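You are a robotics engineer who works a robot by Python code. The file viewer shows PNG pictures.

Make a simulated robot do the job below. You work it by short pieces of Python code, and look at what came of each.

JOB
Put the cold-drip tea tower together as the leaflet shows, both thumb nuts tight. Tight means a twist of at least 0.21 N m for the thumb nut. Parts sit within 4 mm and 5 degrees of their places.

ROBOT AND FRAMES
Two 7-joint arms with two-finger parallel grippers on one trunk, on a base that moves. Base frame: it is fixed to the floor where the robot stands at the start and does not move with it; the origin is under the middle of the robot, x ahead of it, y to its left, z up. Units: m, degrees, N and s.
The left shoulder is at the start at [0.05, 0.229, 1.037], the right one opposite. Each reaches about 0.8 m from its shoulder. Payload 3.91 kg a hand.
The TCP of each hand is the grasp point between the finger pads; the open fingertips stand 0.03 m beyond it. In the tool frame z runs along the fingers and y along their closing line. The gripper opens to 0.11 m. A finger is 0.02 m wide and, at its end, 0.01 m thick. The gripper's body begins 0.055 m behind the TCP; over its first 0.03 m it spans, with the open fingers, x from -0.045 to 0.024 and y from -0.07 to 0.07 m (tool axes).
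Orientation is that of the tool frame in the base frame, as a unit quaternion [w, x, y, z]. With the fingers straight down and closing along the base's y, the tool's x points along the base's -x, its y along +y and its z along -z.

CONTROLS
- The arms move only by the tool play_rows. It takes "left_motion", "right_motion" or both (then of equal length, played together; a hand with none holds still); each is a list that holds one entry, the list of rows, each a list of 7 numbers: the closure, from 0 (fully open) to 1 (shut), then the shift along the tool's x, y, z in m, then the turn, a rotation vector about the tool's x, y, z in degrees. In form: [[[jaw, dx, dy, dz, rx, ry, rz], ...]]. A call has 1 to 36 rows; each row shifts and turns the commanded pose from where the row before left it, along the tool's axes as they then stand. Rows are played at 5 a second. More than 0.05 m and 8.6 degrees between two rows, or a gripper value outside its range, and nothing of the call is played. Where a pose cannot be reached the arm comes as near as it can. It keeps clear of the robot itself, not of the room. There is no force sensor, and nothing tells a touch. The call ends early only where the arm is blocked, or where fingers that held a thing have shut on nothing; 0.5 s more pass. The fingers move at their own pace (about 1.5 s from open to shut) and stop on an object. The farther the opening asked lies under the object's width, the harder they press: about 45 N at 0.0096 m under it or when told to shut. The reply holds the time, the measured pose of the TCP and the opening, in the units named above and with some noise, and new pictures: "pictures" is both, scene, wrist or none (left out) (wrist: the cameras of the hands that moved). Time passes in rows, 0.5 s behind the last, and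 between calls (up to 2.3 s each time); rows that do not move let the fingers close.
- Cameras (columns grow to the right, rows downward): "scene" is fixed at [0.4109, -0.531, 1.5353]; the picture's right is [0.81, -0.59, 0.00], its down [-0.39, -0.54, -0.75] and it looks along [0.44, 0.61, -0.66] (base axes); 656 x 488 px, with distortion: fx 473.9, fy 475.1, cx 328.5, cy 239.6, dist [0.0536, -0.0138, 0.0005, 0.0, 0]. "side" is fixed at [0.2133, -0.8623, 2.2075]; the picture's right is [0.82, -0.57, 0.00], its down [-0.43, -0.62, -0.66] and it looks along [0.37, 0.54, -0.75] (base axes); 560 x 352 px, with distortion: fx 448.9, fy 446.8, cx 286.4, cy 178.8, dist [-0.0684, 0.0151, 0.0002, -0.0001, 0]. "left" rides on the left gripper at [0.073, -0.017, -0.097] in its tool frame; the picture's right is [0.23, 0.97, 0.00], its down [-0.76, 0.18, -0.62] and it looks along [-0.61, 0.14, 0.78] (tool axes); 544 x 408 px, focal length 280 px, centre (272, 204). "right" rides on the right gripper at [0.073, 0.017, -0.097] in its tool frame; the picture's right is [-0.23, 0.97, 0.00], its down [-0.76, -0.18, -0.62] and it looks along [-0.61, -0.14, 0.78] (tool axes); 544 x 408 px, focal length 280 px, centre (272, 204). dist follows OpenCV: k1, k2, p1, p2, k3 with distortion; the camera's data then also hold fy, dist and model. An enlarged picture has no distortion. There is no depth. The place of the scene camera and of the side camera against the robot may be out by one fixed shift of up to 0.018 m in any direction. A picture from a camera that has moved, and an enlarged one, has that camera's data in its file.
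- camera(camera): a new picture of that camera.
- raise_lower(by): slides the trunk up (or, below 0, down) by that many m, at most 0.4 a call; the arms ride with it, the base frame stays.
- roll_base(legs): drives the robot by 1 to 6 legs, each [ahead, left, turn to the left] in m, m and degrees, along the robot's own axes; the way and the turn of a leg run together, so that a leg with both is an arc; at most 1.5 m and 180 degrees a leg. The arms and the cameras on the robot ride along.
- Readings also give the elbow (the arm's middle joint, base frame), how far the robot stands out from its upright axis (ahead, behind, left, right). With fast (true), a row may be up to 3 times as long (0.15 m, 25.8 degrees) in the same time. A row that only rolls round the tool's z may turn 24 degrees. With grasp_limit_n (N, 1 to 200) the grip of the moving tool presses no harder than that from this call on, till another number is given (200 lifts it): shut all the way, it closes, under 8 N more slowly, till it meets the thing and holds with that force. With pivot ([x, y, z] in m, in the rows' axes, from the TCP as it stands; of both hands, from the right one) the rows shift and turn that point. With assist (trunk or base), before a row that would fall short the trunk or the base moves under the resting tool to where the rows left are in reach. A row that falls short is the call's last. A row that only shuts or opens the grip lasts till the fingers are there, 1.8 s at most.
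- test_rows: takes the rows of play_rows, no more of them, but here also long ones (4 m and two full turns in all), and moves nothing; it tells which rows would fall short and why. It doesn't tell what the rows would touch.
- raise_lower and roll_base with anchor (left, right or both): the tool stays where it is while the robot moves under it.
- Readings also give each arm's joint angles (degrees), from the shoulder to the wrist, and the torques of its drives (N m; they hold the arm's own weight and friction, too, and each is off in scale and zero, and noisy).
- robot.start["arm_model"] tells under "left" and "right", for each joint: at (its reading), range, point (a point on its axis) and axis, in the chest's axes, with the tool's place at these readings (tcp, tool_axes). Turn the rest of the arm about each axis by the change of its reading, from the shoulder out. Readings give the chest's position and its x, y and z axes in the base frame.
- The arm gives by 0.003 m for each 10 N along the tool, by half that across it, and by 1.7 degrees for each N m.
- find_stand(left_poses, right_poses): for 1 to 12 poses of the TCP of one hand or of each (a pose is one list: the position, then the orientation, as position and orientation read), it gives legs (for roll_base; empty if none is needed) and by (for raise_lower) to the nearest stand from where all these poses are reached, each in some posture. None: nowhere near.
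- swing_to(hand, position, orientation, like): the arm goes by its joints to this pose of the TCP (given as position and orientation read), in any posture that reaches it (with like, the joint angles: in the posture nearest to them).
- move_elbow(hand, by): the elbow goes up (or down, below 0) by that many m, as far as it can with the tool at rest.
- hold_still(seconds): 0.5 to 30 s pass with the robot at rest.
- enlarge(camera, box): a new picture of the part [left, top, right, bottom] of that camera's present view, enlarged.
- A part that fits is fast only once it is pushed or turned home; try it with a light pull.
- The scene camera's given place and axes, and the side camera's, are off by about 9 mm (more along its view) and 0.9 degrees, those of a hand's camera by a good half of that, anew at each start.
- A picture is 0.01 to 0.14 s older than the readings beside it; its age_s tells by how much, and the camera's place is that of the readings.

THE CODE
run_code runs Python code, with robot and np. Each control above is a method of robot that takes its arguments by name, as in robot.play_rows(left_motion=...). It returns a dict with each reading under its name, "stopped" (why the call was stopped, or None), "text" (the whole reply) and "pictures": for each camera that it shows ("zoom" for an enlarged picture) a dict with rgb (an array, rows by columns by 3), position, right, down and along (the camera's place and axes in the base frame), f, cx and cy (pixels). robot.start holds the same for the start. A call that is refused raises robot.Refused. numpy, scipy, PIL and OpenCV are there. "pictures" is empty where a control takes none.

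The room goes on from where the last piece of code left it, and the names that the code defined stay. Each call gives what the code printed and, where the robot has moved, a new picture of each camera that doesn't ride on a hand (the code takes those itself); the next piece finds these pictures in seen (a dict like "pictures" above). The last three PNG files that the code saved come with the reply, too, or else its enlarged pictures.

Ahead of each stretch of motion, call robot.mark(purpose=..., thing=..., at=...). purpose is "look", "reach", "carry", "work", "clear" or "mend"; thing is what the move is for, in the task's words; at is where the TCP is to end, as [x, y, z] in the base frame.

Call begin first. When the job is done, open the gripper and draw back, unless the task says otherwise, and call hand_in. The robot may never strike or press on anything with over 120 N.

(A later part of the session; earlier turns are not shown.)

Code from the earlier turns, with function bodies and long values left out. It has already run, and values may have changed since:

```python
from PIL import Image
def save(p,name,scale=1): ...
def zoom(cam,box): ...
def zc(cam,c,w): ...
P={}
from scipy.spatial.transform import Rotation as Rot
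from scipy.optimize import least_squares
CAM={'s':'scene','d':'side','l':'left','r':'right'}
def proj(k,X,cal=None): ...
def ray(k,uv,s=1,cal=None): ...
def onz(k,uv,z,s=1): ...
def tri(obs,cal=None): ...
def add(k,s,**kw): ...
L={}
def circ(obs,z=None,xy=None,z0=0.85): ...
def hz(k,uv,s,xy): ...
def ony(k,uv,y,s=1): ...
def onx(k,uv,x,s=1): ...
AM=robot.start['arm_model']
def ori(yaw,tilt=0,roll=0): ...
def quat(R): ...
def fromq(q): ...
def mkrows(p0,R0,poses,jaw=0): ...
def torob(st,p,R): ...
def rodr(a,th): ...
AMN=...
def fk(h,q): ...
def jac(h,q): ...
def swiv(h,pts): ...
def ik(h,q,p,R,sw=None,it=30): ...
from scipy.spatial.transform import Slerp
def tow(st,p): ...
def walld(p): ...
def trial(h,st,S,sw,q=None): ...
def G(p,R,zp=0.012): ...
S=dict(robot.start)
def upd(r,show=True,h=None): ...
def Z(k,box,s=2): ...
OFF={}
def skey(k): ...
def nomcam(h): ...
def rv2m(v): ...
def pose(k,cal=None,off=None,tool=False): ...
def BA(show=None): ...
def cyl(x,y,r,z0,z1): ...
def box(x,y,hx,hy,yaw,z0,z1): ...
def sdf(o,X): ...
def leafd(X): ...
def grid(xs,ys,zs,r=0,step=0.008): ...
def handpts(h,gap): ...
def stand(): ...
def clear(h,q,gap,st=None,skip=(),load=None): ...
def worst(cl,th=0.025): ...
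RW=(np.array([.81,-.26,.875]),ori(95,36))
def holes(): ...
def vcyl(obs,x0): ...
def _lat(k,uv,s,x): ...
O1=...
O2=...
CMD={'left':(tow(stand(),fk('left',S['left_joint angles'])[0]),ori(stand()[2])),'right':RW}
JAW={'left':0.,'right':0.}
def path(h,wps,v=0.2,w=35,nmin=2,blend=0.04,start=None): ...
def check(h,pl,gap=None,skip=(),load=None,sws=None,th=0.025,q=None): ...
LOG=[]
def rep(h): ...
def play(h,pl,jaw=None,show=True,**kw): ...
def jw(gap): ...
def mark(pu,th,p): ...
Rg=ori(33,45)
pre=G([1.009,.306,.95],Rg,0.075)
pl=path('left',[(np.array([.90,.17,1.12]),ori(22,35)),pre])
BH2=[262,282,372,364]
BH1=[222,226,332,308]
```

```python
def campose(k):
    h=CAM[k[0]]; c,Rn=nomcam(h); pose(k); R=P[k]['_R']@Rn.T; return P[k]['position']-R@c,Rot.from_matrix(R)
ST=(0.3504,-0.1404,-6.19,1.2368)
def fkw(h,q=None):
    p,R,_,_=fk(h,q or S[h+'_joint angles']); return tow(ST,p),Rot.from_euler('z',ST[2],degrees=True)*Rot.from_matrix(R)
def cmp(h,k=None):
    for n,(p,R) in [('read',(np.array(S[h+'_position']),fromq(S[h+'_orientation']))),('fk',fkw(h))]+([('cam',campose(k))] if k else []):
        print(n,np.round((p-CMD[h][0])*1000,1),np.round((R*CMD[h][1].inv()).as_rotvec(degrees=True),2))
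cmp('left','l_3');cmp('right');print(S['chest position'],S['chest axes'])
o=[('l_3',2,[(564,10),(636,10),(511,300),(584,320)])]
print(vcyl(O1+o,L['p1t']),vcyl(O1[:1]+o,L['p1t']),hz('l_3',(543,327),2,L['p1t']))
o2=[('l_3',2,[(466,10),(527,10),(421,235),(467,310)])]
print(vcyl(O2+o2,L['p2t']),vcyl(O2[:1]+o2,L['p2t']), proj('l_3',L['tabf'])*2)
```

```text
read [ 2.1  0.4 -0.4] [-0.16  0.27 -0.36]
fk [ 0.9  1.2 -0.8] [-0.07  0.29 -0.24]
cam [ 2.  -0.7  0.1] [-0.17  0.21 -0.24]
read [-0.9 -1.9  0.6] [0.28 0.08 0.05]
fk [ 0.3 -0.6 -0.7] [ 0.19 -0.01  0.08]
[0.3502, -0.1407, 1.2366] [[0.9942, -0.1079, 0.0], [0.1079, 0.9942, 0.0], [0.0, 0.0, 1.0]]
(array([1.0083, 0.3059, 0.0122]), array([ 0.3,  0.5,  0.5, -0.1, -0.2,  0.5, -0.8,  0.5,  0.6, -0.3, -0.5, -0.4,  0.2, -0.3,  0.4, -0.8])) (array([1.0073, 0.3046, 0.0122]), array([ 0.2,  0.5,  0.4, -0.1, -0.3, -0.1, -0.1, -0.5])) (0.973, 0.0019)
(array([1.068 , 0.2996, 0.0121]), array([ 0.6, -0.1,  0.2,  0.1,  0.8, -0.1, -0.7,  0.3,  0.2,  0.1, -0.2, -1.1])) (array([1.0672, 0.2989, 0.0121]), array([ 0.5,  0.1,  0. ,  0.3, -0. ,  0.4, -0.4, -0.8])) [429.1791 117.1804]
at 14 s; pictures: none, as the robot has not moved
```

```python
def fuse(k,q,st=None,rd=None):
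    h=CAM[k[0]]; st=st or ST
    if P[k].get('fused'): return
    p,R,_,_=fk(h,q); ps=[tow(st,p)];Rs=[Rot.from_euler('z',st[2],degrees=True)*Rot.from_matrix(R)];w=[3,1]
    a,b=campose(k);ps.append(a);Rs.append(b)
    if rd: ps.append(rd[0]);Rs.append(rd[1]);w.append(1)
    p=np.average(ps,0,w);R=Rot.concatenate(Rs).mean(w); c,Rn=nomcam(h)
    P[k].update(position=p+R.apply(c),_R=R.as_matrix()@Rn,fused=True,tcp=(p,R))
for k in list(P):
    if k[0] not in 'lr': continue
    h=CAM[k[0]]
    if k in('l_0','l_f1','l_f2','r_0'): fuse(k,AM[h]['at'],(0,0,0,1.037))
    elif k[2]=='1' or k[2]=='f': fuse(k,AM[h]['at'],ST[:3]+(1.037,))
    elif k[:3]=='l_2': fuse(k,AM[h]['at'])
    else: fuse(k,S[h+'_joint angles'],rd=(S[h+'_position'],fromq(S[h+'_orientation'])))
def Z(k,box=None,s=2,sv=True):
    h=CAM[k[0]]
    P[k]=zoom(h,box) if box is not None else robot.camera(camera=h)['pictures'][h]
    if k[0] in 'lr': fuse(k,S[h+'_joint angles'],rd=(S[h+'_position'],fromq(S[h+'_orientation'])))
    if sv: save(P[k],k+'.png',1.5 if k[0]=='s' else s)
    return P[k]
def est(h):
    p,R=fkw(h); return .75*p+.25*np.array(S[h+'_position']),Rot.concatenate([R,fromq(S[h+'_orientation'])]).mean([3,1])
add('l_3',2,tabf=(427,120))
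OFF.clear();BA(['bA','bC','p1t','p2t','rD','tabf']);H1,H2=holes()
print({k[:2]:np.round(np.r_[v[:3]*1000,np.degrees(v[3:])],2) for k,v in OFF.items()})
print(vcyl(O1+o,L['p1t']),vcyl(O2+o2,L['p2t']))
```

```text
rms 0.5841511358080799
scene [-2.1  3.8 20.3] [ 0.21  0.3  -0.35] sd [1.5 1.3 0.9] [0.07 0.09 0.06]
side [-1.   1.4 -3.4] [-0.32 -0.63  0.33] sd [3.3 3.1 1.9] [0.1  0.11 0.06]
left [-2.1 -0.6 -1.6] [-0.32  0.03 -0.43] sd [0.4 0.3 0.5] [0.09 0.09 0.07]
right [ 3.8  1.9 -3.8] [-0.51  0.06 -0.6 ] sd [0.3 0.3 0.5] [0.07 0.08 0.07]
bA [0.685  0.1452 0.7921] [0.5 0.5 0.6] [0.2, 0.5, 1.3, 0.4, 0.4]
bC [ 0.7947 -0.0937  0.7921] [0.4 0.5 0.5] [0.5, 0.2, 1.2, 0.4, 0.7, 0.5]
rD [0.7322 0.2977 0.8224] [0.6 0.8 0.7] [0.5, 0.3, 0.1, 0.2]
tabf [1.2696 0.3688 0.7575] [2.2 1.7 1.5] [0.7, 0.4, 0.6]
p1t [1.0089 0.3072 1.1585] [1.2 1.6 0.9] [0.1, 0.3]
p2t [1.0683 0.3006 1.1585] [1.3 1.6 0.9] [0.1, 0.2]
H [0.7468 0.1102 0.7922] [ 0.7326 -0.0588  0.7922] 0.1695133142291808 4.791999088389059
{('l', np.float64(0.4175)): array([ 0.06,  0.18, -0.04, -0.04,  0.01, -0.05]), ('l', np.float64(0.7884)): array([ 0.25,  0.05, -0.36,  0.01,  0.03,  0.02]), ('l', np.float64(0.7886)): array([-0.01,  0.27, -0.11, -0.03, -0.01, -0.01]), ('l', np.float64(0.8739)): array([ 0.04, -0.22, -0.1 ,  0.04,  0.  ,  0.01]), ('r', np.float64(0.2629)): array([ 0.21,  0.22, -0.03, -0.05,  0.04, -0.01]), ('r', np.float64(0.6022)): array([-0.  , -0.41, -0.18,  0.05,  0.  , -0.02]), ('r', np.float64(0.8037)): array([-0.15, -0.07, -0.14,  0.  , -0.05,  0.03])}
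(array([1.0093, 0.308 , 0.0123]), array([-0. ,  0.7,  0.2,  0.1,  0.3,  0.1, -0.5,  0.2, -0. ,  0.2, -0.3, -0.6, -0.2,  0.3,  0. , -0.3])) (array([1.069 , 0.3013, 0.0122]), array([ 0.4, -0. , -0. ,  0.2,  0.3,  0.3, -0.1, -0.3,  0. ,  0.4, -0.4, -0.8]))
at 14 s; pictures: none, as the robot has not moved
```

```python
p1=np.array([1.0093,.308,.95]); gp=G(p1,Rg)
play('left',path('left',[gp],v=0.1));cmp('left')
play('left',[gp],1.0);cmp('left')
Z('l_4')
```

```text
left t 15.7 pos [1.0016 0.3042 0.9591] err mm [-0.6  0.8  0.6] deg [-0.16  0.27 -0.36] gap 0.0596 
  q [81.9, 59.2, -105.1, 75.0, 42.9, -49.9, 81.6] sw 94 tau [11.06, 1.3, 6.19, 1.34, -0.81, 0.3, -0.24] elbow [0.6241, 0.3202, 1.2067] chest z 1.2363
read [-0.6  0.8  0.6] [-0.16  0.27 -0.36]
fk [-0.9  0.4 -0.3] [-0.11  0.33 -0.36]
left t 16.7 pos [1.0015 0.3037 0.9593] err mm [-0.7  0.3  0.8] deg [0.22 0.02 0.18] gap 0.024 
  q [81.8, 59.1, -105.0, 75.2, 42.1, -50.5, 82.5] sw 94 tau [11.7, 1.01, 5.65, 0.54, -0.67, 0.21, -0.37] elbow [0.6244, 0.3184, 1.2081] chest z 1.2363
read [-0.7  0.3  0.8] [0.22 0.02 0.18]
fk [-1.   0.2  0.3] [0.22 0.05 0.11]
at 17 s; pictures: scene, side, l_4.png
```

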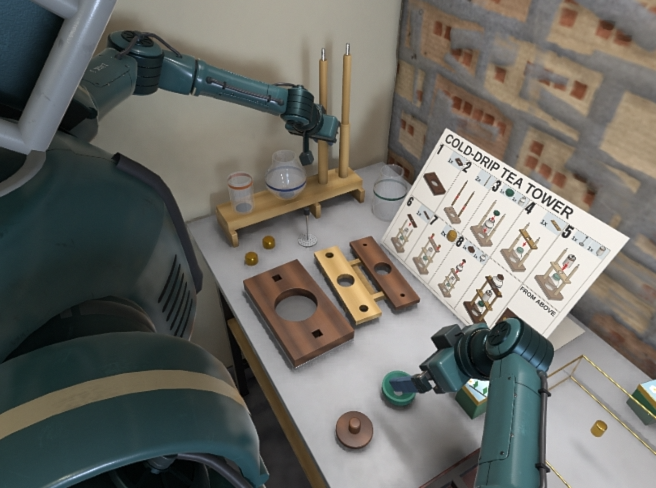

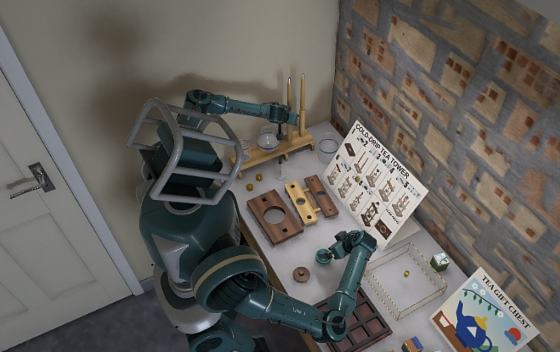

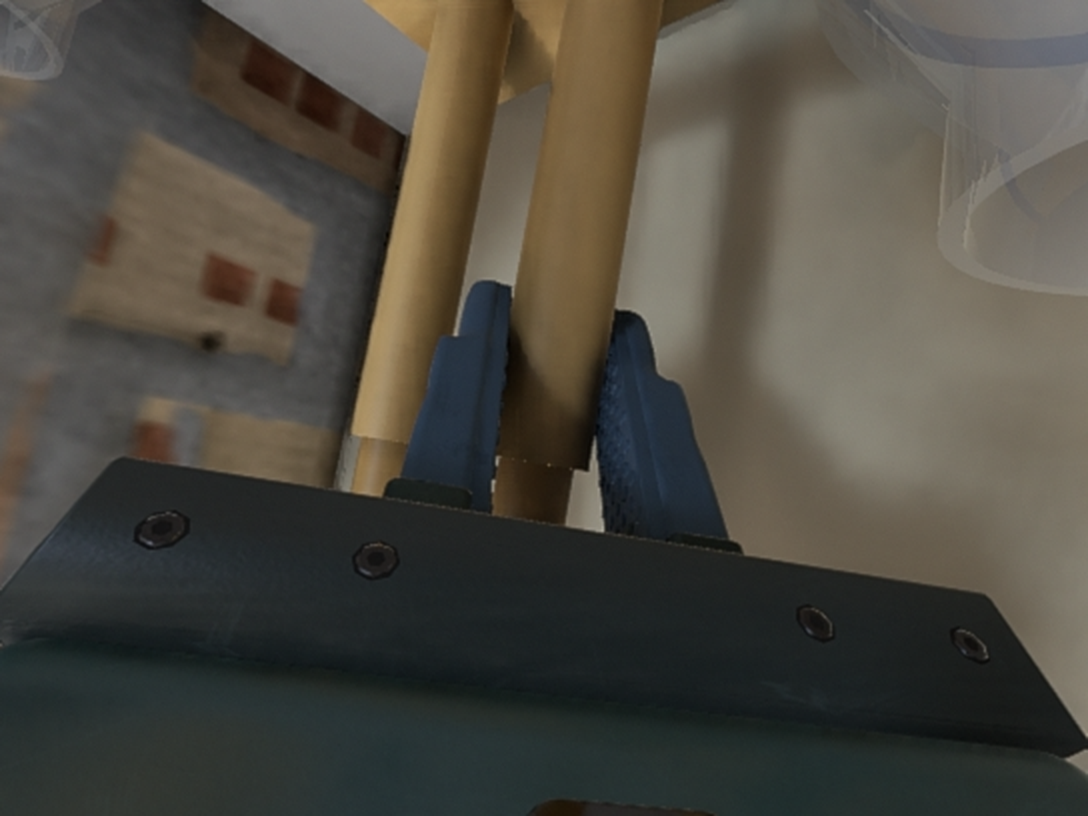

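```python
g1=est('left')
Z('s_pt1',[281,35,389,115],sv=False)
mark('carry','first post',G([H2[0],H2[1],H2[2]+.1276],ori(-55.6,45))[0])
play('left',path('left',[(gp[0]+[0,0,.05],Rg)],v=0.06));cmp('left')
Z('s_5',[270,130,378,210]); Z('s_5t',[275,5,383,85])
```

```text
left t 18.4 pos [1.0006 0.3021 1.0091] err mm [-1.6 -1.3  0.6] deg [0.12 0.15 0.02] gap 0.024 
  q [86.4, 61.9, -102.3, 79.1, 45.6, -55.8, 76.7] sw 89 tau [12.76, -0.46, 6.74, 1.0, -0.88, 0.19, -0.37] elbow [0.6154, 0.3249, 1.2226] chest z 1.2363
read [-1.6 -1.3  0.6] [0.12 0.15 0.02]
fk [-1.7  1.  -0.3] [0.26 0.19 0.08]
at 18 s; pictures: scene, side, s_5.png, s_5t.png
```

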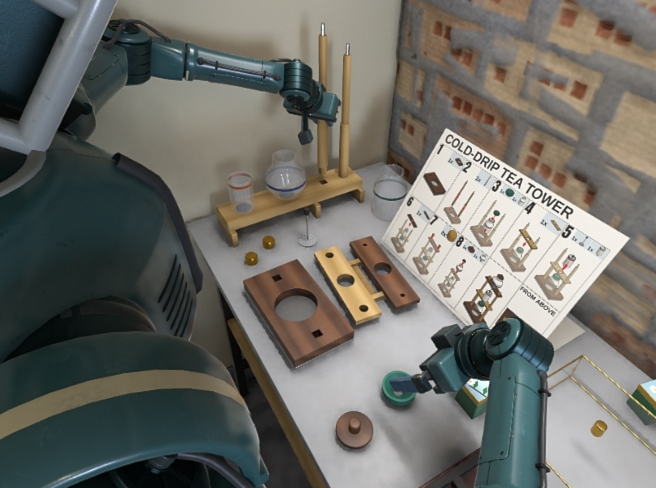

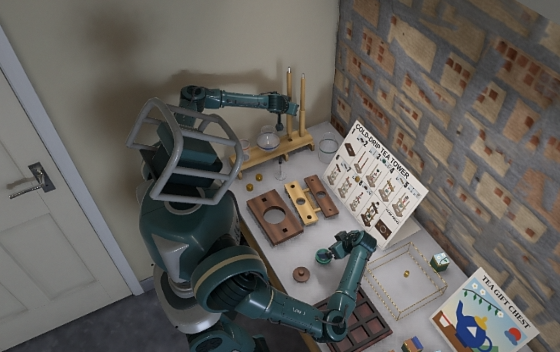

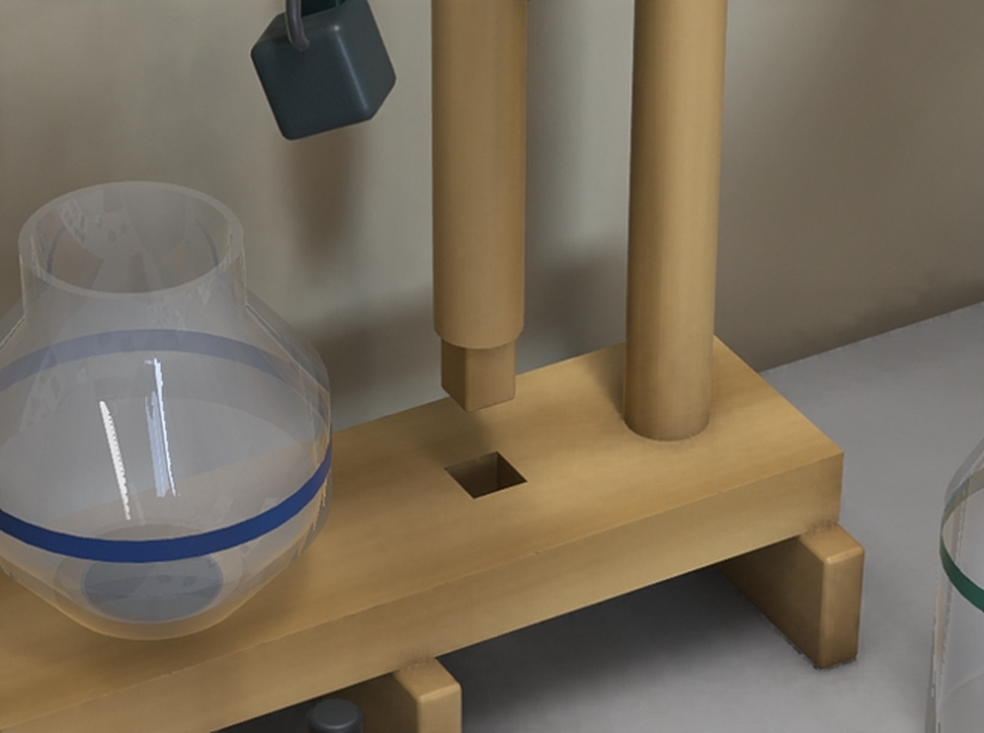

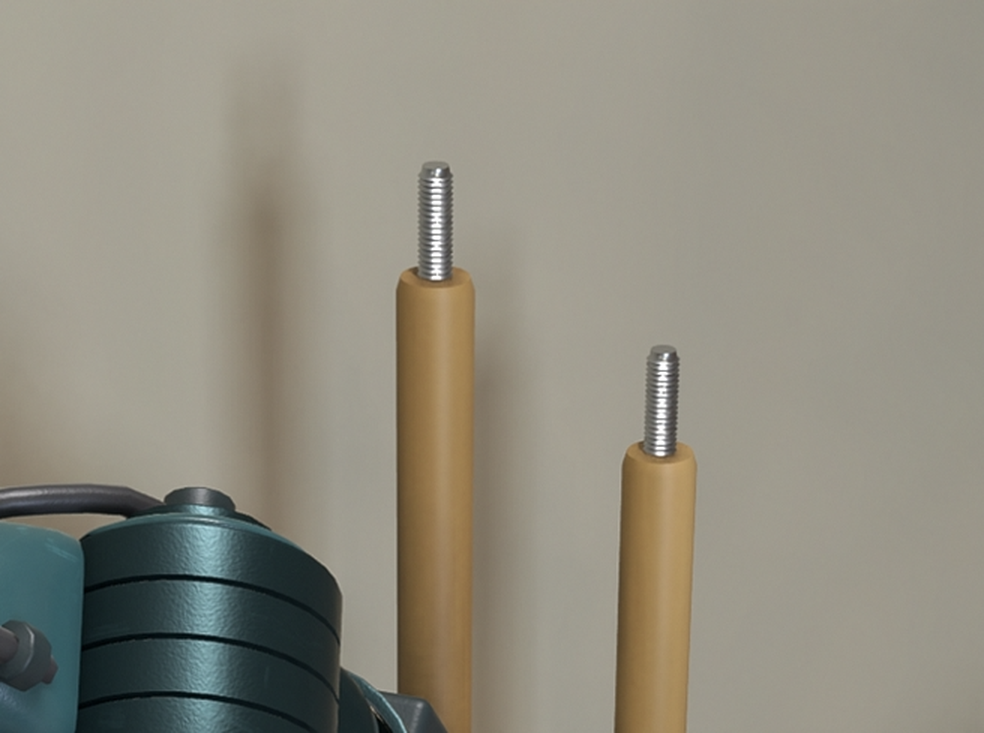

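```python
ZR=0.8224
hc=np.array([onz('s_5',uv,ZR,1.5) for uv in [(444,468),(497,451),(527,481),(474,498)]]);print(hc,hc.mean(0),np.linalg.norm(hc-np.roll(hc,1,0),axis=1),np.degrees(np.arctan2(*(hc[1]+hc[2]-hc[0]-hc[3])[[1,0]])),np.degrees(np.arctan2(*(hc[0]+hc[1]-hc[2]-hc[3])[[1,0]])))
print(proj('s_5t',L['p2t'])*1.5,proj('s_5',L['rC'])*1.5)
def totool(g,X): return g[1].inv().apply(np.array(X)-g[0])
def fromtool(g,X): return g[1].apply(X)+g[0]
sh_t=totool(g1,[1.0093,.308,ZR]); top_t=totool(g1,[1.0093,.308,1.1585]); e=est('left'); sh=fromtool(e,sh_t);print(sh,proj('s_5t',fromtool(e,top_t))*1.5)
print(circ([('s_5',1.5,[(434,327),(445,340),(479,349),(512,342),(523,327)])],z=sh[2]))
for ln in(.020,.022,.024):
    tc=np.array([onz('s_5',uv,sh[2]-ln,1.5) for uv in [(441,386),(468,412),(516,398)]]);print(ln,(tc[0]+tc[2])/2,np.linalg.norm(np.diff(tc,axis=0),axis=1),np.degrees(np.arctan2(*(tc[2]-tc[1])[[1,0]])),np.degrees(np.arctan2(*(tc[0]-tc[1])[[1,0]])))
def loadpts(g,xy,spec): return np.array([list(totool(g,[xy[0],xy[1],z]))+[r] for z,r in spec])
ldp=loadpts(g1,p1,[(z,.011) for z in np.linspace(ZR-.012,1.15,30)])
Rp=ori(33+1.4-90,45)
def at(X,R,pt): return np.array(X)-R.apply(pt),R
sh_n=totool(gp,[1.0093,.308,ZR])
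tg=at(H2+[0,0,.028],Rp,sh_n)
pl=path('left',[(np.array([.965,.17,1.015]),ori(5,45)),(np.array([.80,.0,.995]),ori(-45,45)),(tg[0]+[0,0,.025],Rp),tg],v=0.16,blend=.02)
check('left',pl,skip=['post1'],load=ldp,th=.04)
```

```text
[[1.0012 0.317  0.8224]
 [1.0185 0.3152 0.8224]
 [1.0166 0.2981 0.8224]
 [0.9995 0.2999 0.8224]] [1.009  0.3075 0.8224] [0.0171 0.0173 0.0172 0.0172] -6.014964506036759 84.11824544514663
[662.5963 349.4706] [842.4773 450.8896]
[1.0083 0.3082 0.8719] [439.8418 166.605 ]
(array([1.0077, 0.3088, 0.8719, 0.0123]), 0.24)
0.02 [1.0057 0.3065 0.8519] [0.015 0.015] -7.776236361837436 84.71274440317931
0.022 [1.0075 0.3089 0.8499] [0.015  0.0151] -7.776236361837255 84.71274440317944
0.024 [1.0093 0.3114 0.8479] [0.0151 0.0151] -7.776236361837247 84.71274440317833
sw None n 18 margin 7 err 0.000 [  76.   64. -111.  135.   27.  -35.   49.] {'load-base': (4, 17), 'fing-post2': (22, 0), 'load-rack': (26, 0), 'fore-wall': (31, 10), 'load-post2': (35, 0), 'load-table': (39, 17)}
every row is in reach
at 18 s; pictures: scene, side
```

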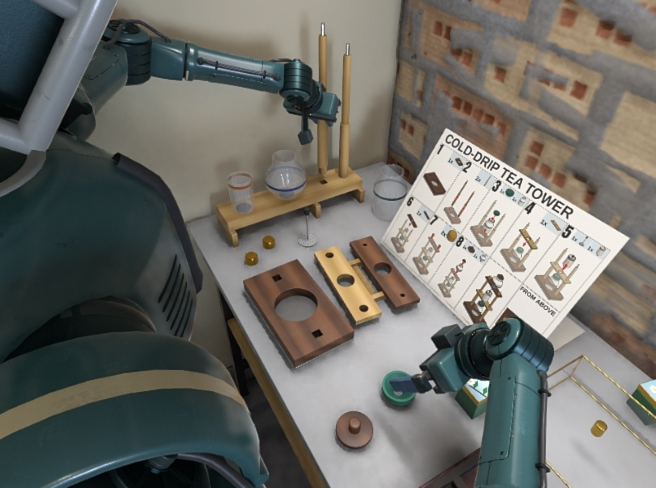

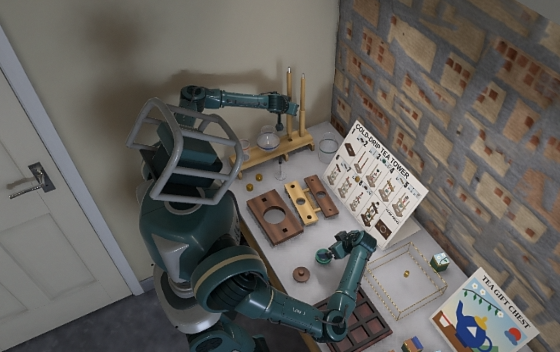

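```python
play('left',pl);cmp('left')
Z('s_6',BH2);Z('r_6',[270,125,390,225])
e=est('left');print(fromtool(e,sh_t)-H2,fromtool(e,top_t)-H2)
def px(X): return proj('s0',X)
P['s0']=robot.start['pictures']['scene'];P['d0']=robot.start['pictures']['side']
def Zat(k,X,w=108,sv=True):
    h=CAM[k[0]]
    if k[0] in 'lr': Z(k[0]+'tmp',sv=False); c=proj(k[0]+'tmp',X)
    else: c=proj(k[0]+'0',X)
    Wd,Hd={'s':(656,488),'d':(560,352)}.get(k[0],(544,408)); hh=w*Hd/Wd
    x=np.clip(c[0]-w/2,0,Wd-w);y=np.clip(c[1]-hh/2,0,Hd-hh)
    return Z(k,[x,y,x+w,y+hh],sv=sv)
Zat('s_6t',fromtool(e,top_t));print(proj('s_6t',fromtool(e,top_t))*1.5)
```

```text
left t 22.5 pos [ 0.7266 -0.0531  0.9559] err mm [-1.2 -1.3 -0.4] deg [-0.08 -0.27  0.05] gap 0.024 
  q [77.1, 64.3, -112.2, 135.1, 25.5, -34.7, 50.4] sw 99 tau [7.55, 1.43, 4.93, 4.46, -0.59, 0.58, -0.36] elbow [0.5985, 0.3356, 1.1966] chest z 1.2371
read [-1.2 -1.3 -0.4] [-0.08 -0.27  0.05]
fk [-1.2  0.1 -0.5] [-0.09 -0.17  0.11]
[-0.0015 -0.0016  0.0271] [-0.0014 -0.0008  0.3632]
[497.2012 367.461 ]
at 22 s; pictures: scene, side, s_6.png, r_6.png, s_6t.png
```

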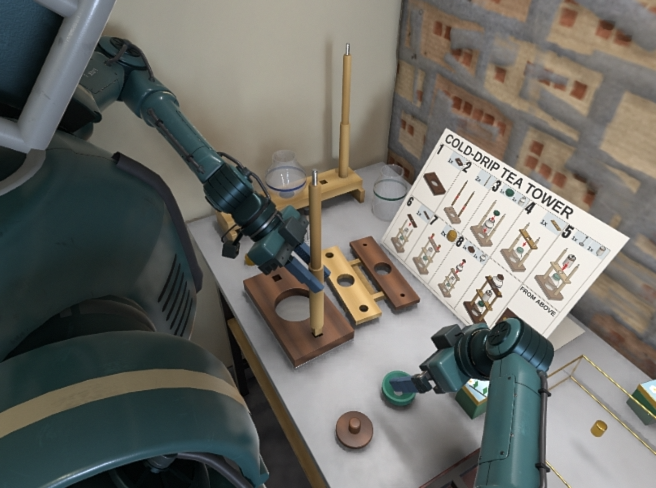

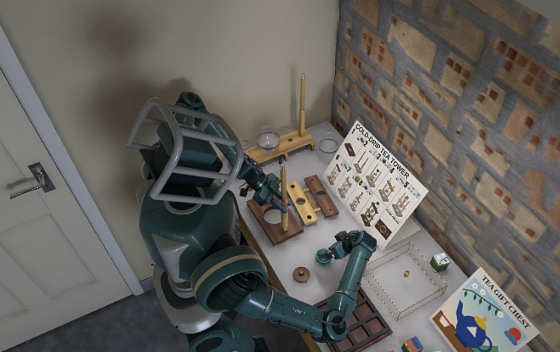

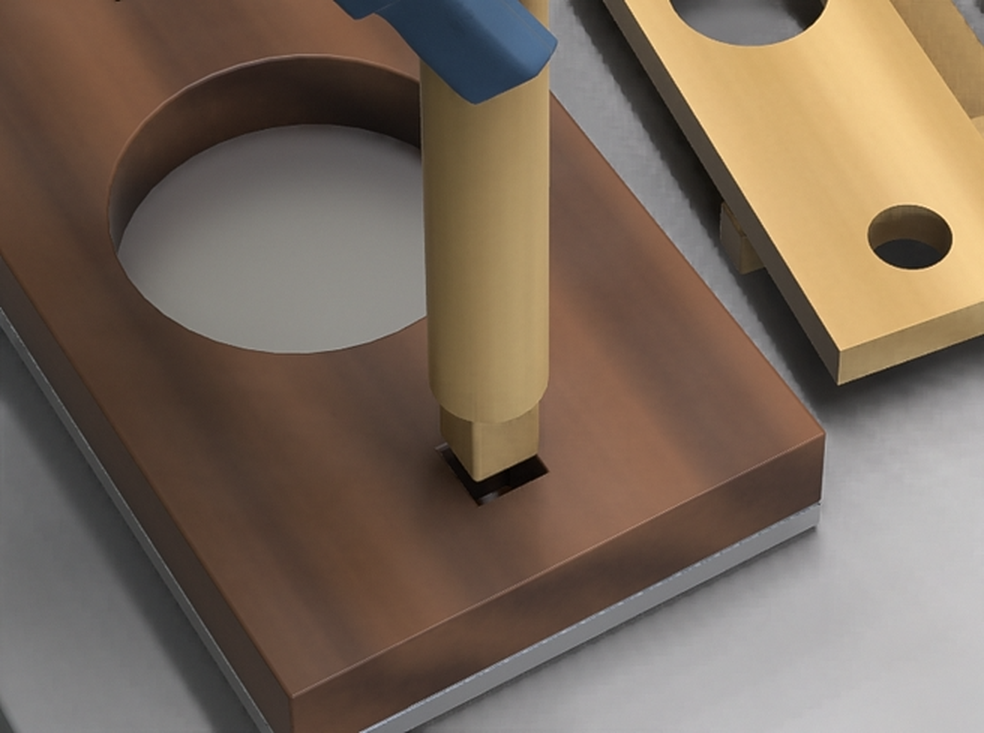

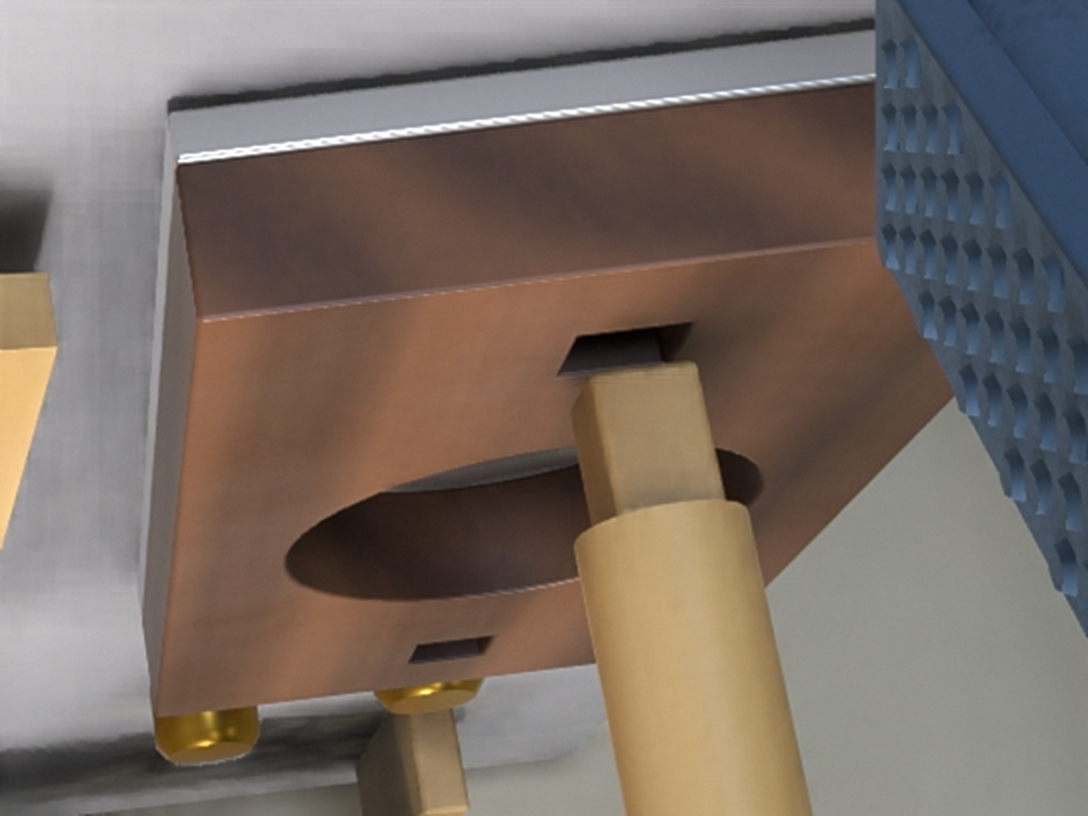

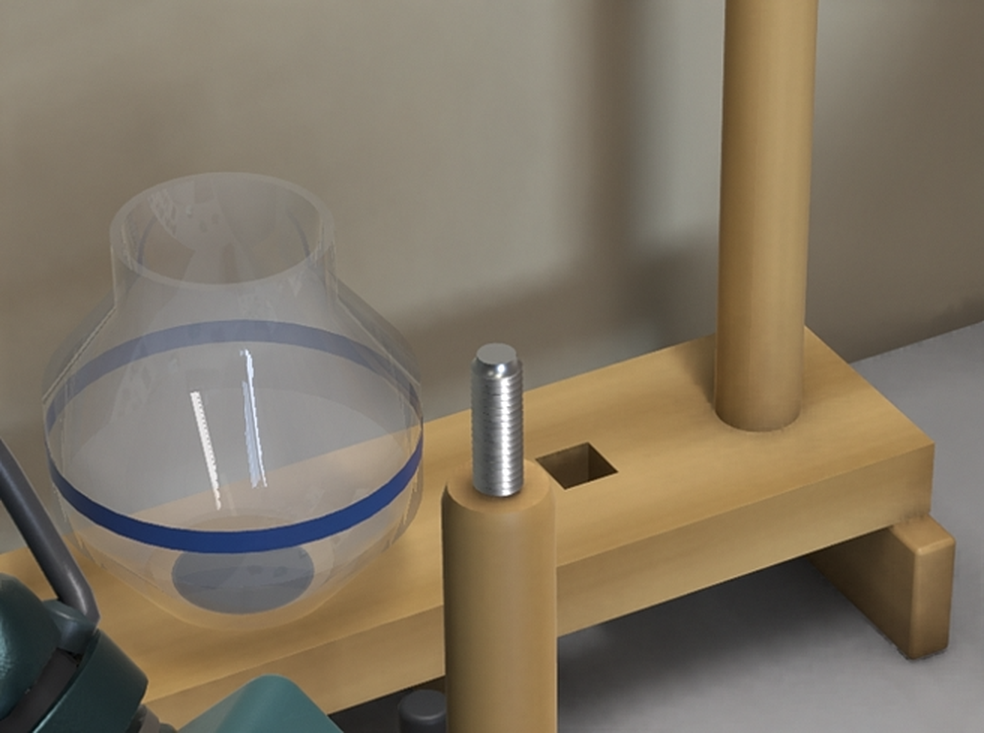

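```python
def align(k,s,**kw):
    d=np.array([np.array(uv)/s-proj(k,L[n]) for n,uv in kw.items()]); m=d.mean(0); P[k]['cx']+=m[0];P[k]['cy']+=m[1]; print('align',k,np.round(m,1),np.round(np.abs(d-m).max(),1))
align('s_6',1.5,h2A=(434,447),h2D=(478,506),h2C=(550,472))
align('r_6',2,h2C=(577,336),h2D=(695,322),h2B=(556,378),bC=(198,322))
c,er=circ([('s_6',1.5,[(429,383),(440,405),(488,423),(538,403),(549,380),(462,419),(515,418)]),('r_6',2,[(575,543),(590,527),(620,514),(660,505),(710,499),(740,503)])],z0=.82);print(c[:3]-H2,c[3],er)
tD=tri([('s_6',(477,483),1.5),('r_6',(696,361),2)]);tC=tri([('s_6',(540,453),1.5),('r_6',(589,374),2)]);print(tD-L['h2D'],tC-L['h2C'])
tA=onz('s_6',(441,434),tD[2],1.5);tB=onz('r_6',(571,409),tD[2],2);print(tA-L['h2A'],tB-L['h2B'],(tA+tB+tC+tD)/4-H2)
print('top',onz('s_6t',(496.5,354),c[2]+.3361,1.5)-H2)
```

```text
align s_6 [-0.3 -0.4] 1.3
align r_6 [2.1 2.9] 0.9
[-0.0002  0.0007  0.0277] 0.01247074074769537 0.32
[0.0008 0.0013 0.0055] [-0.001   0.0016  0.0055]
[ 0.0007 -0.001   0.0056] [-0.0012 -0.0017  0.0056] [-0.0002  0.      0.0055]
top [0.0001 0.0016 0.3638]
at 22 s; pictures: none, as the robot has not moved
```

```python
def rel(h,d,v=0.03,jaw=None,**kw): return play(h,path(h,[(CMD[h][0]+np.array(d),CMD[h][1])],v=v),jaw,**kw)
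def force(h,t0):
    J=jac(h,S[h+'_joint angles']); dt=np.array(S[h+'_joint torques'])-t0
    w=1/np.array([.5,.5,.4,.4,.1,.1,.1]); F=np.linalg.lstsq(J[:3].T*w[:,None],dt*w,rcond=None)[0]
    return np.round(Rot.from_euler('z',ST[2],degrees=True).apply(F),1)
t0=np.array(S['left_joint torques'])
rel('left',[0,0,-.014],v=.02);cmp('left');print('F',force('left',t0))
Z('r_7',[270,125,390,225],s=1)
```

```text
left t 24.0 pos [ 0.7263 -0.0529  0.9521] err mm [-1.5 -1.1  9.8] deg [-0.52 -0.83 -0.31] gap 0.024 
  q [75.3, 64.4, -111.7, 134.3, 23.2, -33.6, 50.7] sw 99 tau [-0.11, 1.69, -1.44, 0.74, 0.52, -0.71, -0.07] elbow [0.5983, 0.3358, 1.1902] chest z 1.2372
read [-1.5 -1.1  9.8] [-0.52 -0.83 -0.31]
fk [-0.3  0.6  7.9] [-0.47 -0.86 -0.24]
F [  1.   -3.7 -22.1]
at 24 s; pictures: scene, side, r_7.png
```

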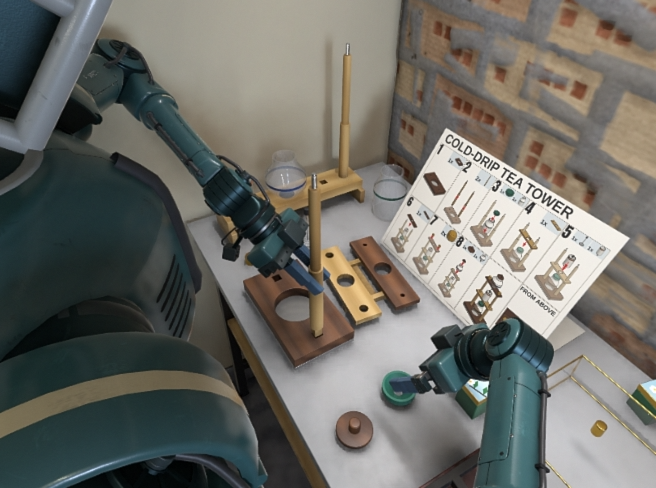

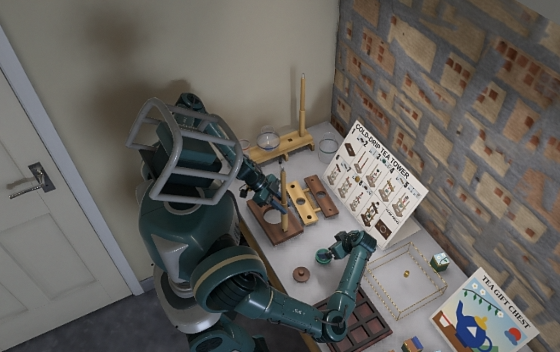

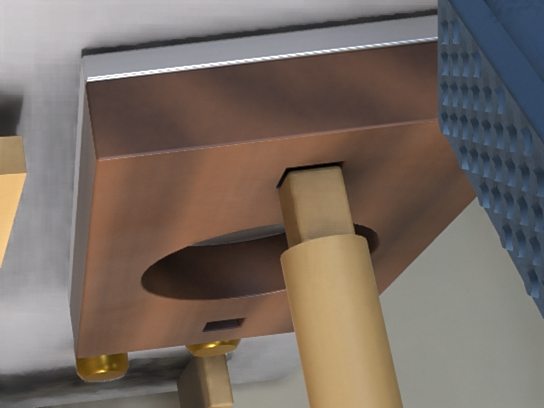

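```python
Z('s_7',BH2,sv=False);Z('r_7',[295,135,385,203])
im=Image.fromarray(P['s_7']['rgb']).crop((260,230,400,360)).resize((840,780),Image.LANCZOS);im.save('a.png')
Zat('s_7t',fromtool(e,top_t))
```

```text
at 24 s; pictures: r_7.png, a.png, s_7t.png
```

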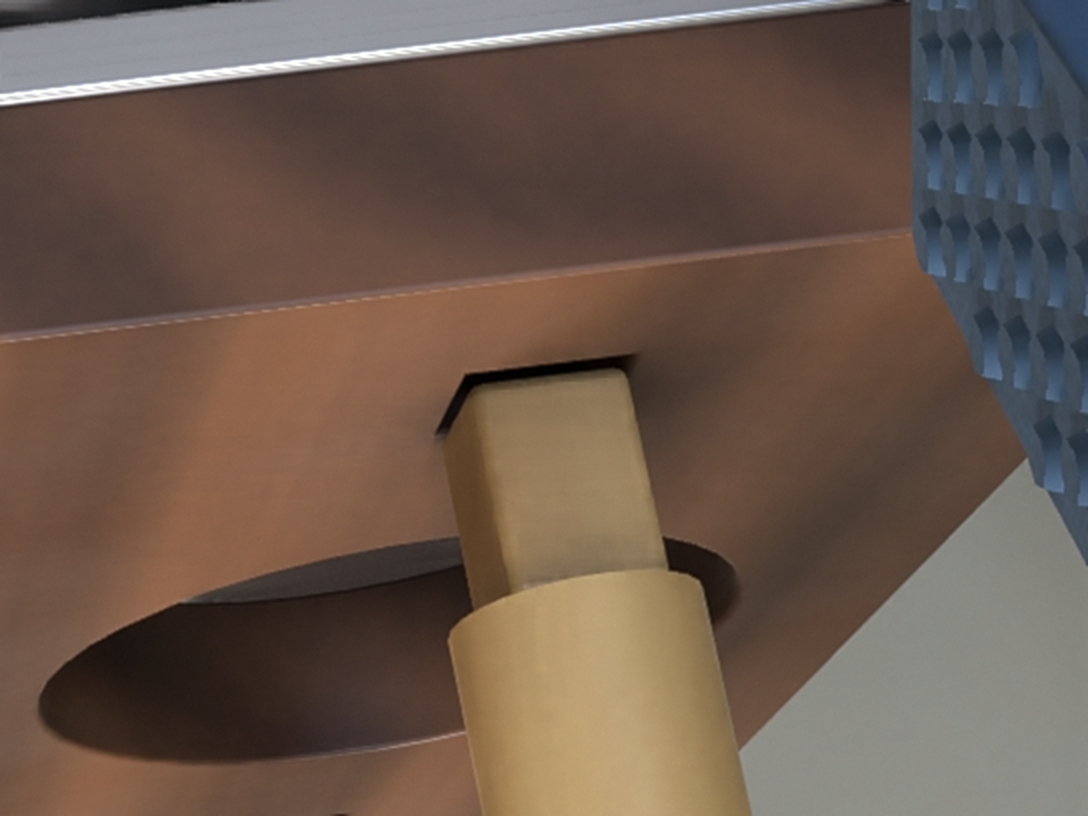

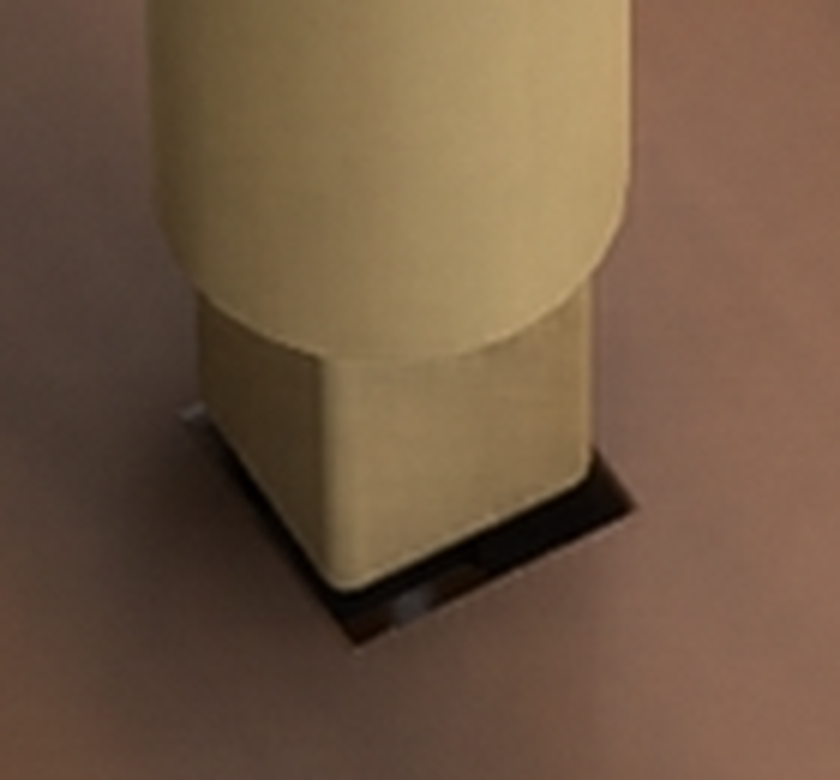

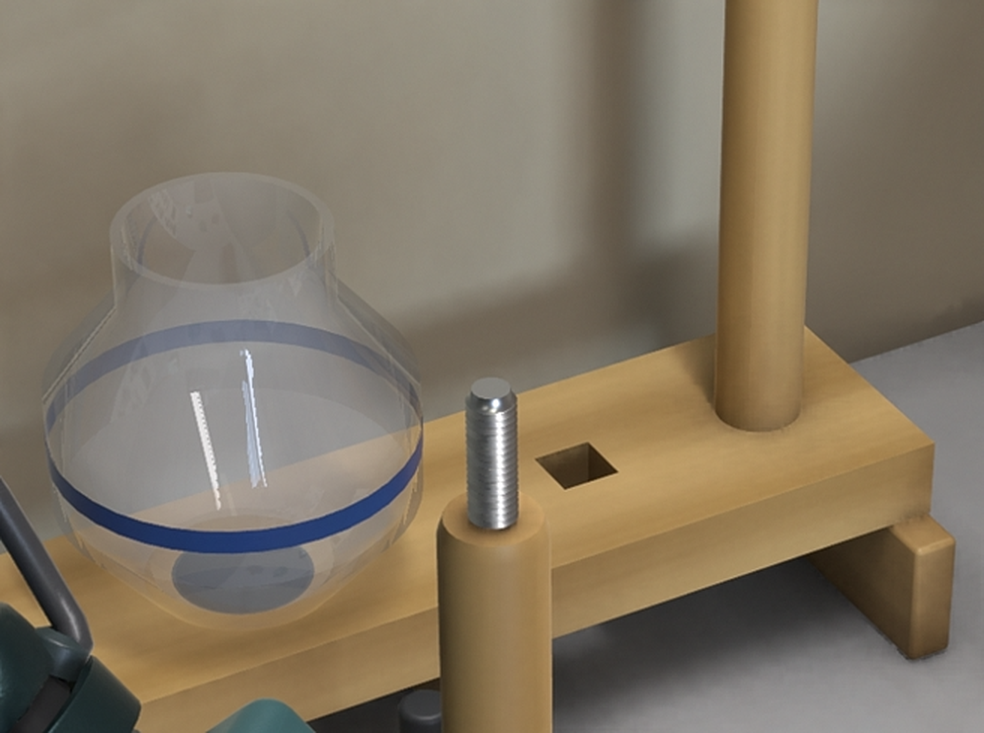

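```python
def cr(uv,o=(260,230),s=6): return (o[0]+uv[0]/s,o[1]+uv[1]/s)
for a,b in [((338,602),(355,655)),((595,468),(640,508)),((198,400),(178,418))]: print(onz('s_7',cr(a),H2[2])-onz('s_7',cr(b),H2[2]))
mark('mend','first post',CMD['left'][0]+[0,-.002,.0075])
rel('left',[-.0002,-.0018,.0075],v=.02);cmp('left');print('F',force('left',t0))
def look2():
    Z('s_7',BH2,sv=False);Z('r_7',[295,135,385,203],sv=False)
    im=Image.new('RGB',(1120,520));im.paste(Image.fromarray(P['s_7']['rgb']).crop((260,230,400,360)).resize((560,520),Image.LANCZOS),(0,0));im.paste(Image.fromarray(P['r_7']['rgb']).crop((190,150,376,323)).resize((560,520),Image.LANCZOS),(560,0));im.save('a.png')
look2()
```

```text
[0.0012 0.0033 0.    ]
[-0.0004  0.0035  0.    ]
[0.0015 0.0004 0.    ]
left t 24.9 pos [ 0.7275 -0.0525  0.9521] err mm [-0.1  1.1  2.3] deg [-0.17 -0.32 -0.18] gap 0.024 
  q [75.8, 64.1, -111.7, 134.4, 24.3, -34.1, 50.4] sw 99 tau [5.77, 0.92, 3.82, 3.68, -0.07, 0.43, -0.22] elbow [0.6007, 0.3354, 1.1938] chest z 1.2372
read [-0.1  1.1  2.3] [-0.17 -0.32 -0.18]
fk [-0.   1.3  1.7] [-0.25 -0.52 -0.18]
F [-0.3 -1.9 -5.7]
at 25 s; pictures: scene, side, a.png
```

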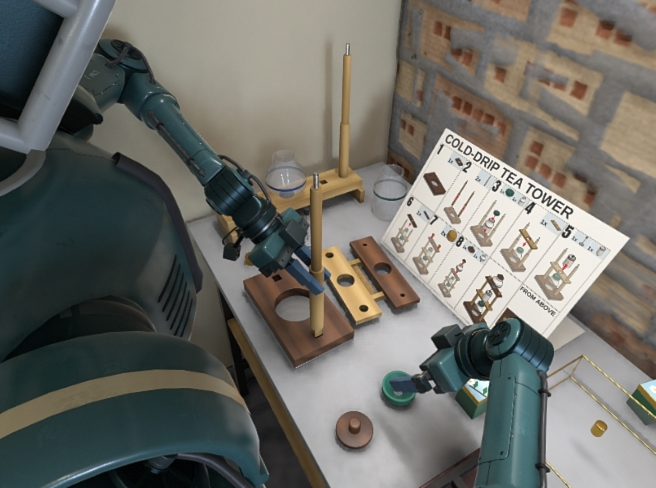

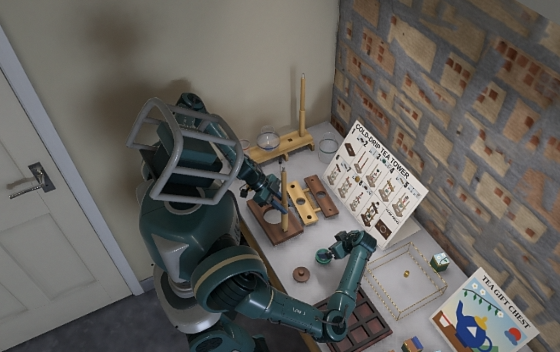

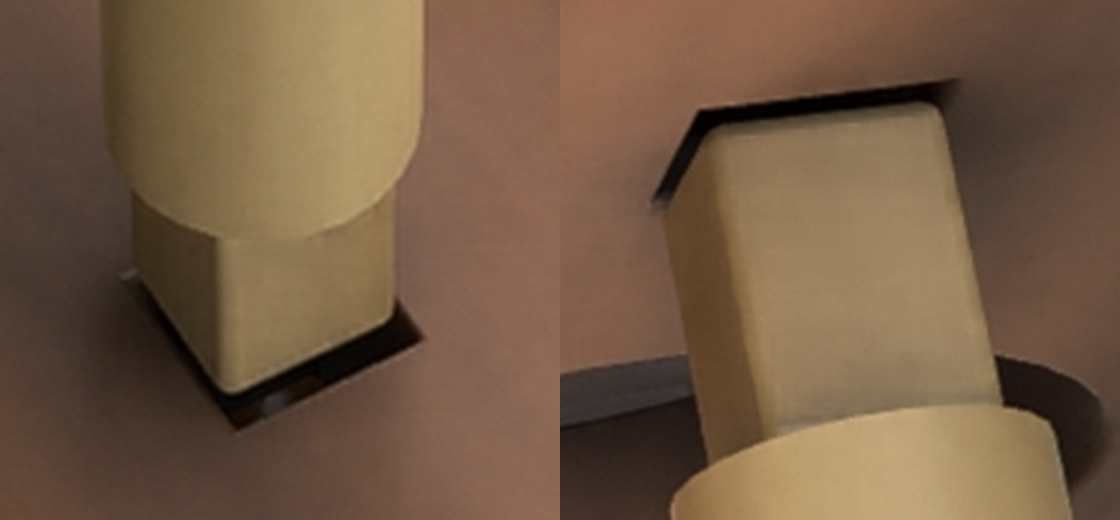

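```python
rel('left',[0,0,.003],v=.02);cmp('left');print('F',force('left',t0))
look2();Zat('s_7t',fromtool(e,top_t))
```

```text
left t 25.6 pos [ 0.7265 -0.0521  0.9532] err mm [-1.1  1.5  0.4] deg [-0.17  0.02 -0.07] gap 0.024 
  q [76.3, 64.1, -111.8, 134.7, 25.4, -34.5, 50.1] sw 99 tau [7.45, 0.78, 5.05, 4.04, -0.6, 0.71, -0.33] elbow [0.6, 0.3325, 1.1921] chest z 1.2374
read [-1.1  1.5  0.4] [-0.17  0.02 -0.07]
fk [-1.2  1.3  0.1] [-0.09 -0.05 -0.07]
F [ 1.6 -2.7 -2.1]
at 26 s; pictures: scene, side, a.png, s_7t.png
```

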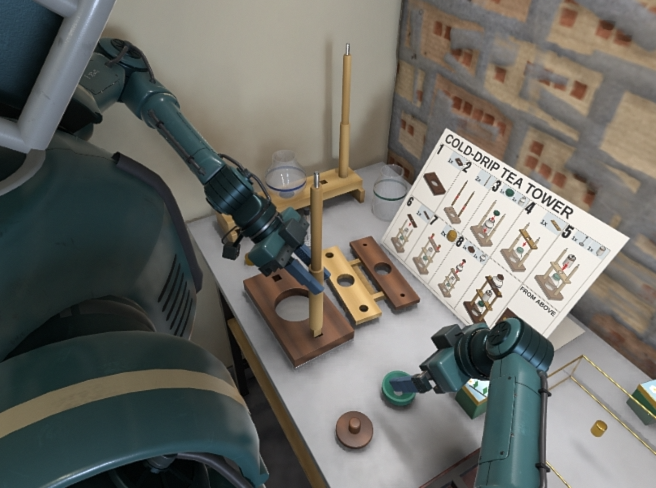

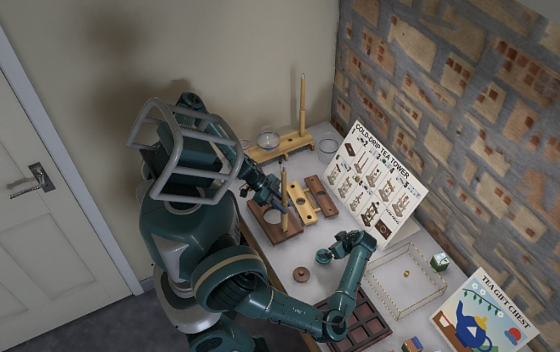

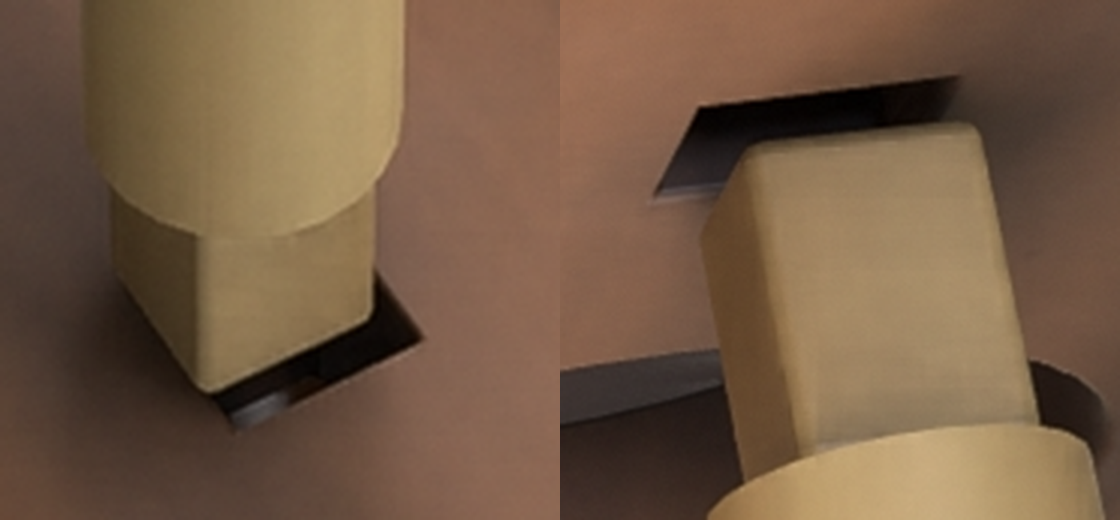

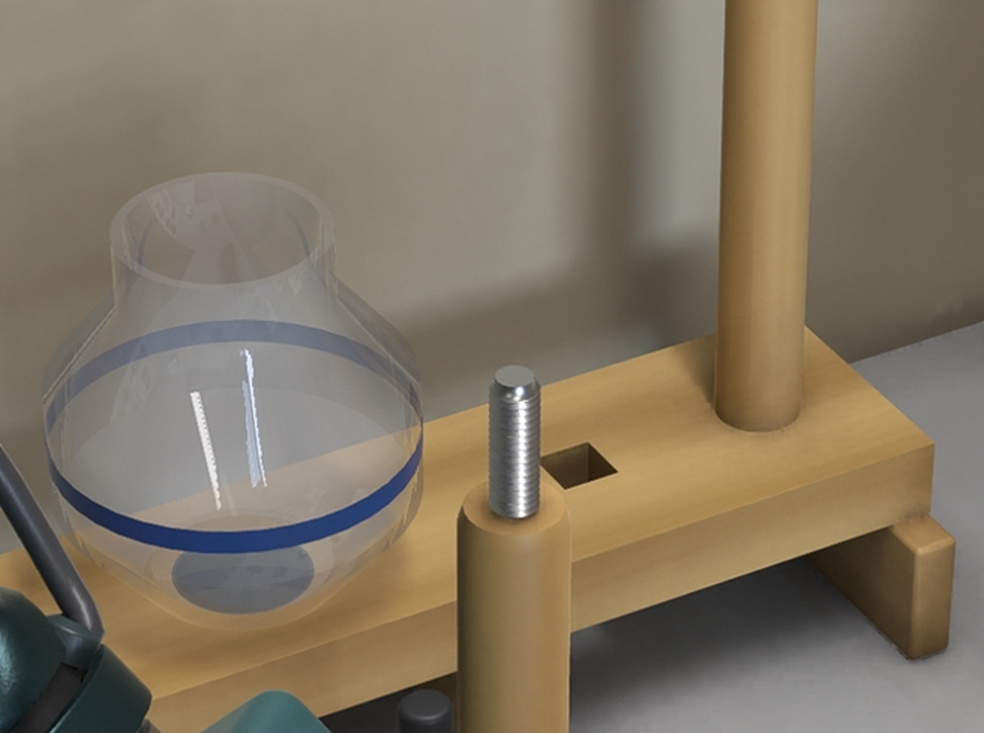

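```python
def tenon(sD,sC,rD,rC,hs,hr,hn='h2',so=(260,230),ro=(190,150)):
    fs=lambda uv:(so[0]+uv[0]/4,so[1]+uv[1]/4); fr=lambda uv:(ro[0]+(uv[0]-560)/3.01,ro[1]+uv[1]/3.006)
    align('s_7',1,**{hn+'D':fs(hs[0]),hn+'C':fs(hs[1])});align('r_7',1,**{hn+'D':fr(hr[0]),hn+'C':fr(hr[1])})
    d=tri([('s_7',fs(sD),1),('r_7',fr(rD),1)])-L[hn+'D'];c=tri([('s_7',fs(sC),1),('r_7',fr(rC),1)])-L[hn+'C'];o=(d+c)/2-[0,.0011,0];print(d,c,'centre',o);return o
o=tenon((207,396),(377,316),(976,120),(745,146),[(235,435),(426,339)],[(960,75),(698,107)])
top=onz('s_7t',(514,376),H2[2]+o[2]+.022+.3361,1.5)-H2;print('top',top,np.degrees((top-o)[:2]/.358))
```

```text
align s_7 [0.3 0.9] 0.6
align r_7 [1.9 5.8] 0.2
[-0.0009  0.0027  0.0023] [-0.0029  0.0027  0.0023] centre [-0.0019  0.0016  0.0023]
top [ 0.0018 -0.0007  0.3604] [ 0.5857 -0.3613]
at 26 s; pictures: none, as the robot has not moved
```

```python
def relr(h,d,rv,v=.02,piv=None,**kw):
    Rr=Rot.from_rotvec(rv,degrees=True); p=CMD[h][0]
    if piv is not None: p=piv+Rr.apply(p-piv)
    return play(h,path(h,[(p+np.array(d),Rr*CMD[h][1])],v=v),**kw)
relr('left',[.0003,-.0010,-.0012],[-.36,-.55,0]);cmp('left');print('F',force('left',t0))
look2()
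```

```text
left t 26.2 pos [ 0.729  -0.0541  0.952 ] err mm [1.1 0.5 0.4] deg [-0.09  0.26 -0.15] gap 0.024 
  q [75.5, 63.9, -111.5, 134.4, 24.2, -34.2, 50.7] sw 99 tau [6.75, 1.4, 5.58, 3.76, -0.66, 0.79, -0.18] elbow [0.599, 0.3376, 1.1923] chest z 1.2375
read [1.1 0.5 0.4] [-0.09  0.26 -0.15]
fk [-1.1  1.1 -0.5] [-0.04  0.23 -0.12]
F [ 2.  -2.9 -1.9]
at 26 s; pictures: scene, side, a.png
```

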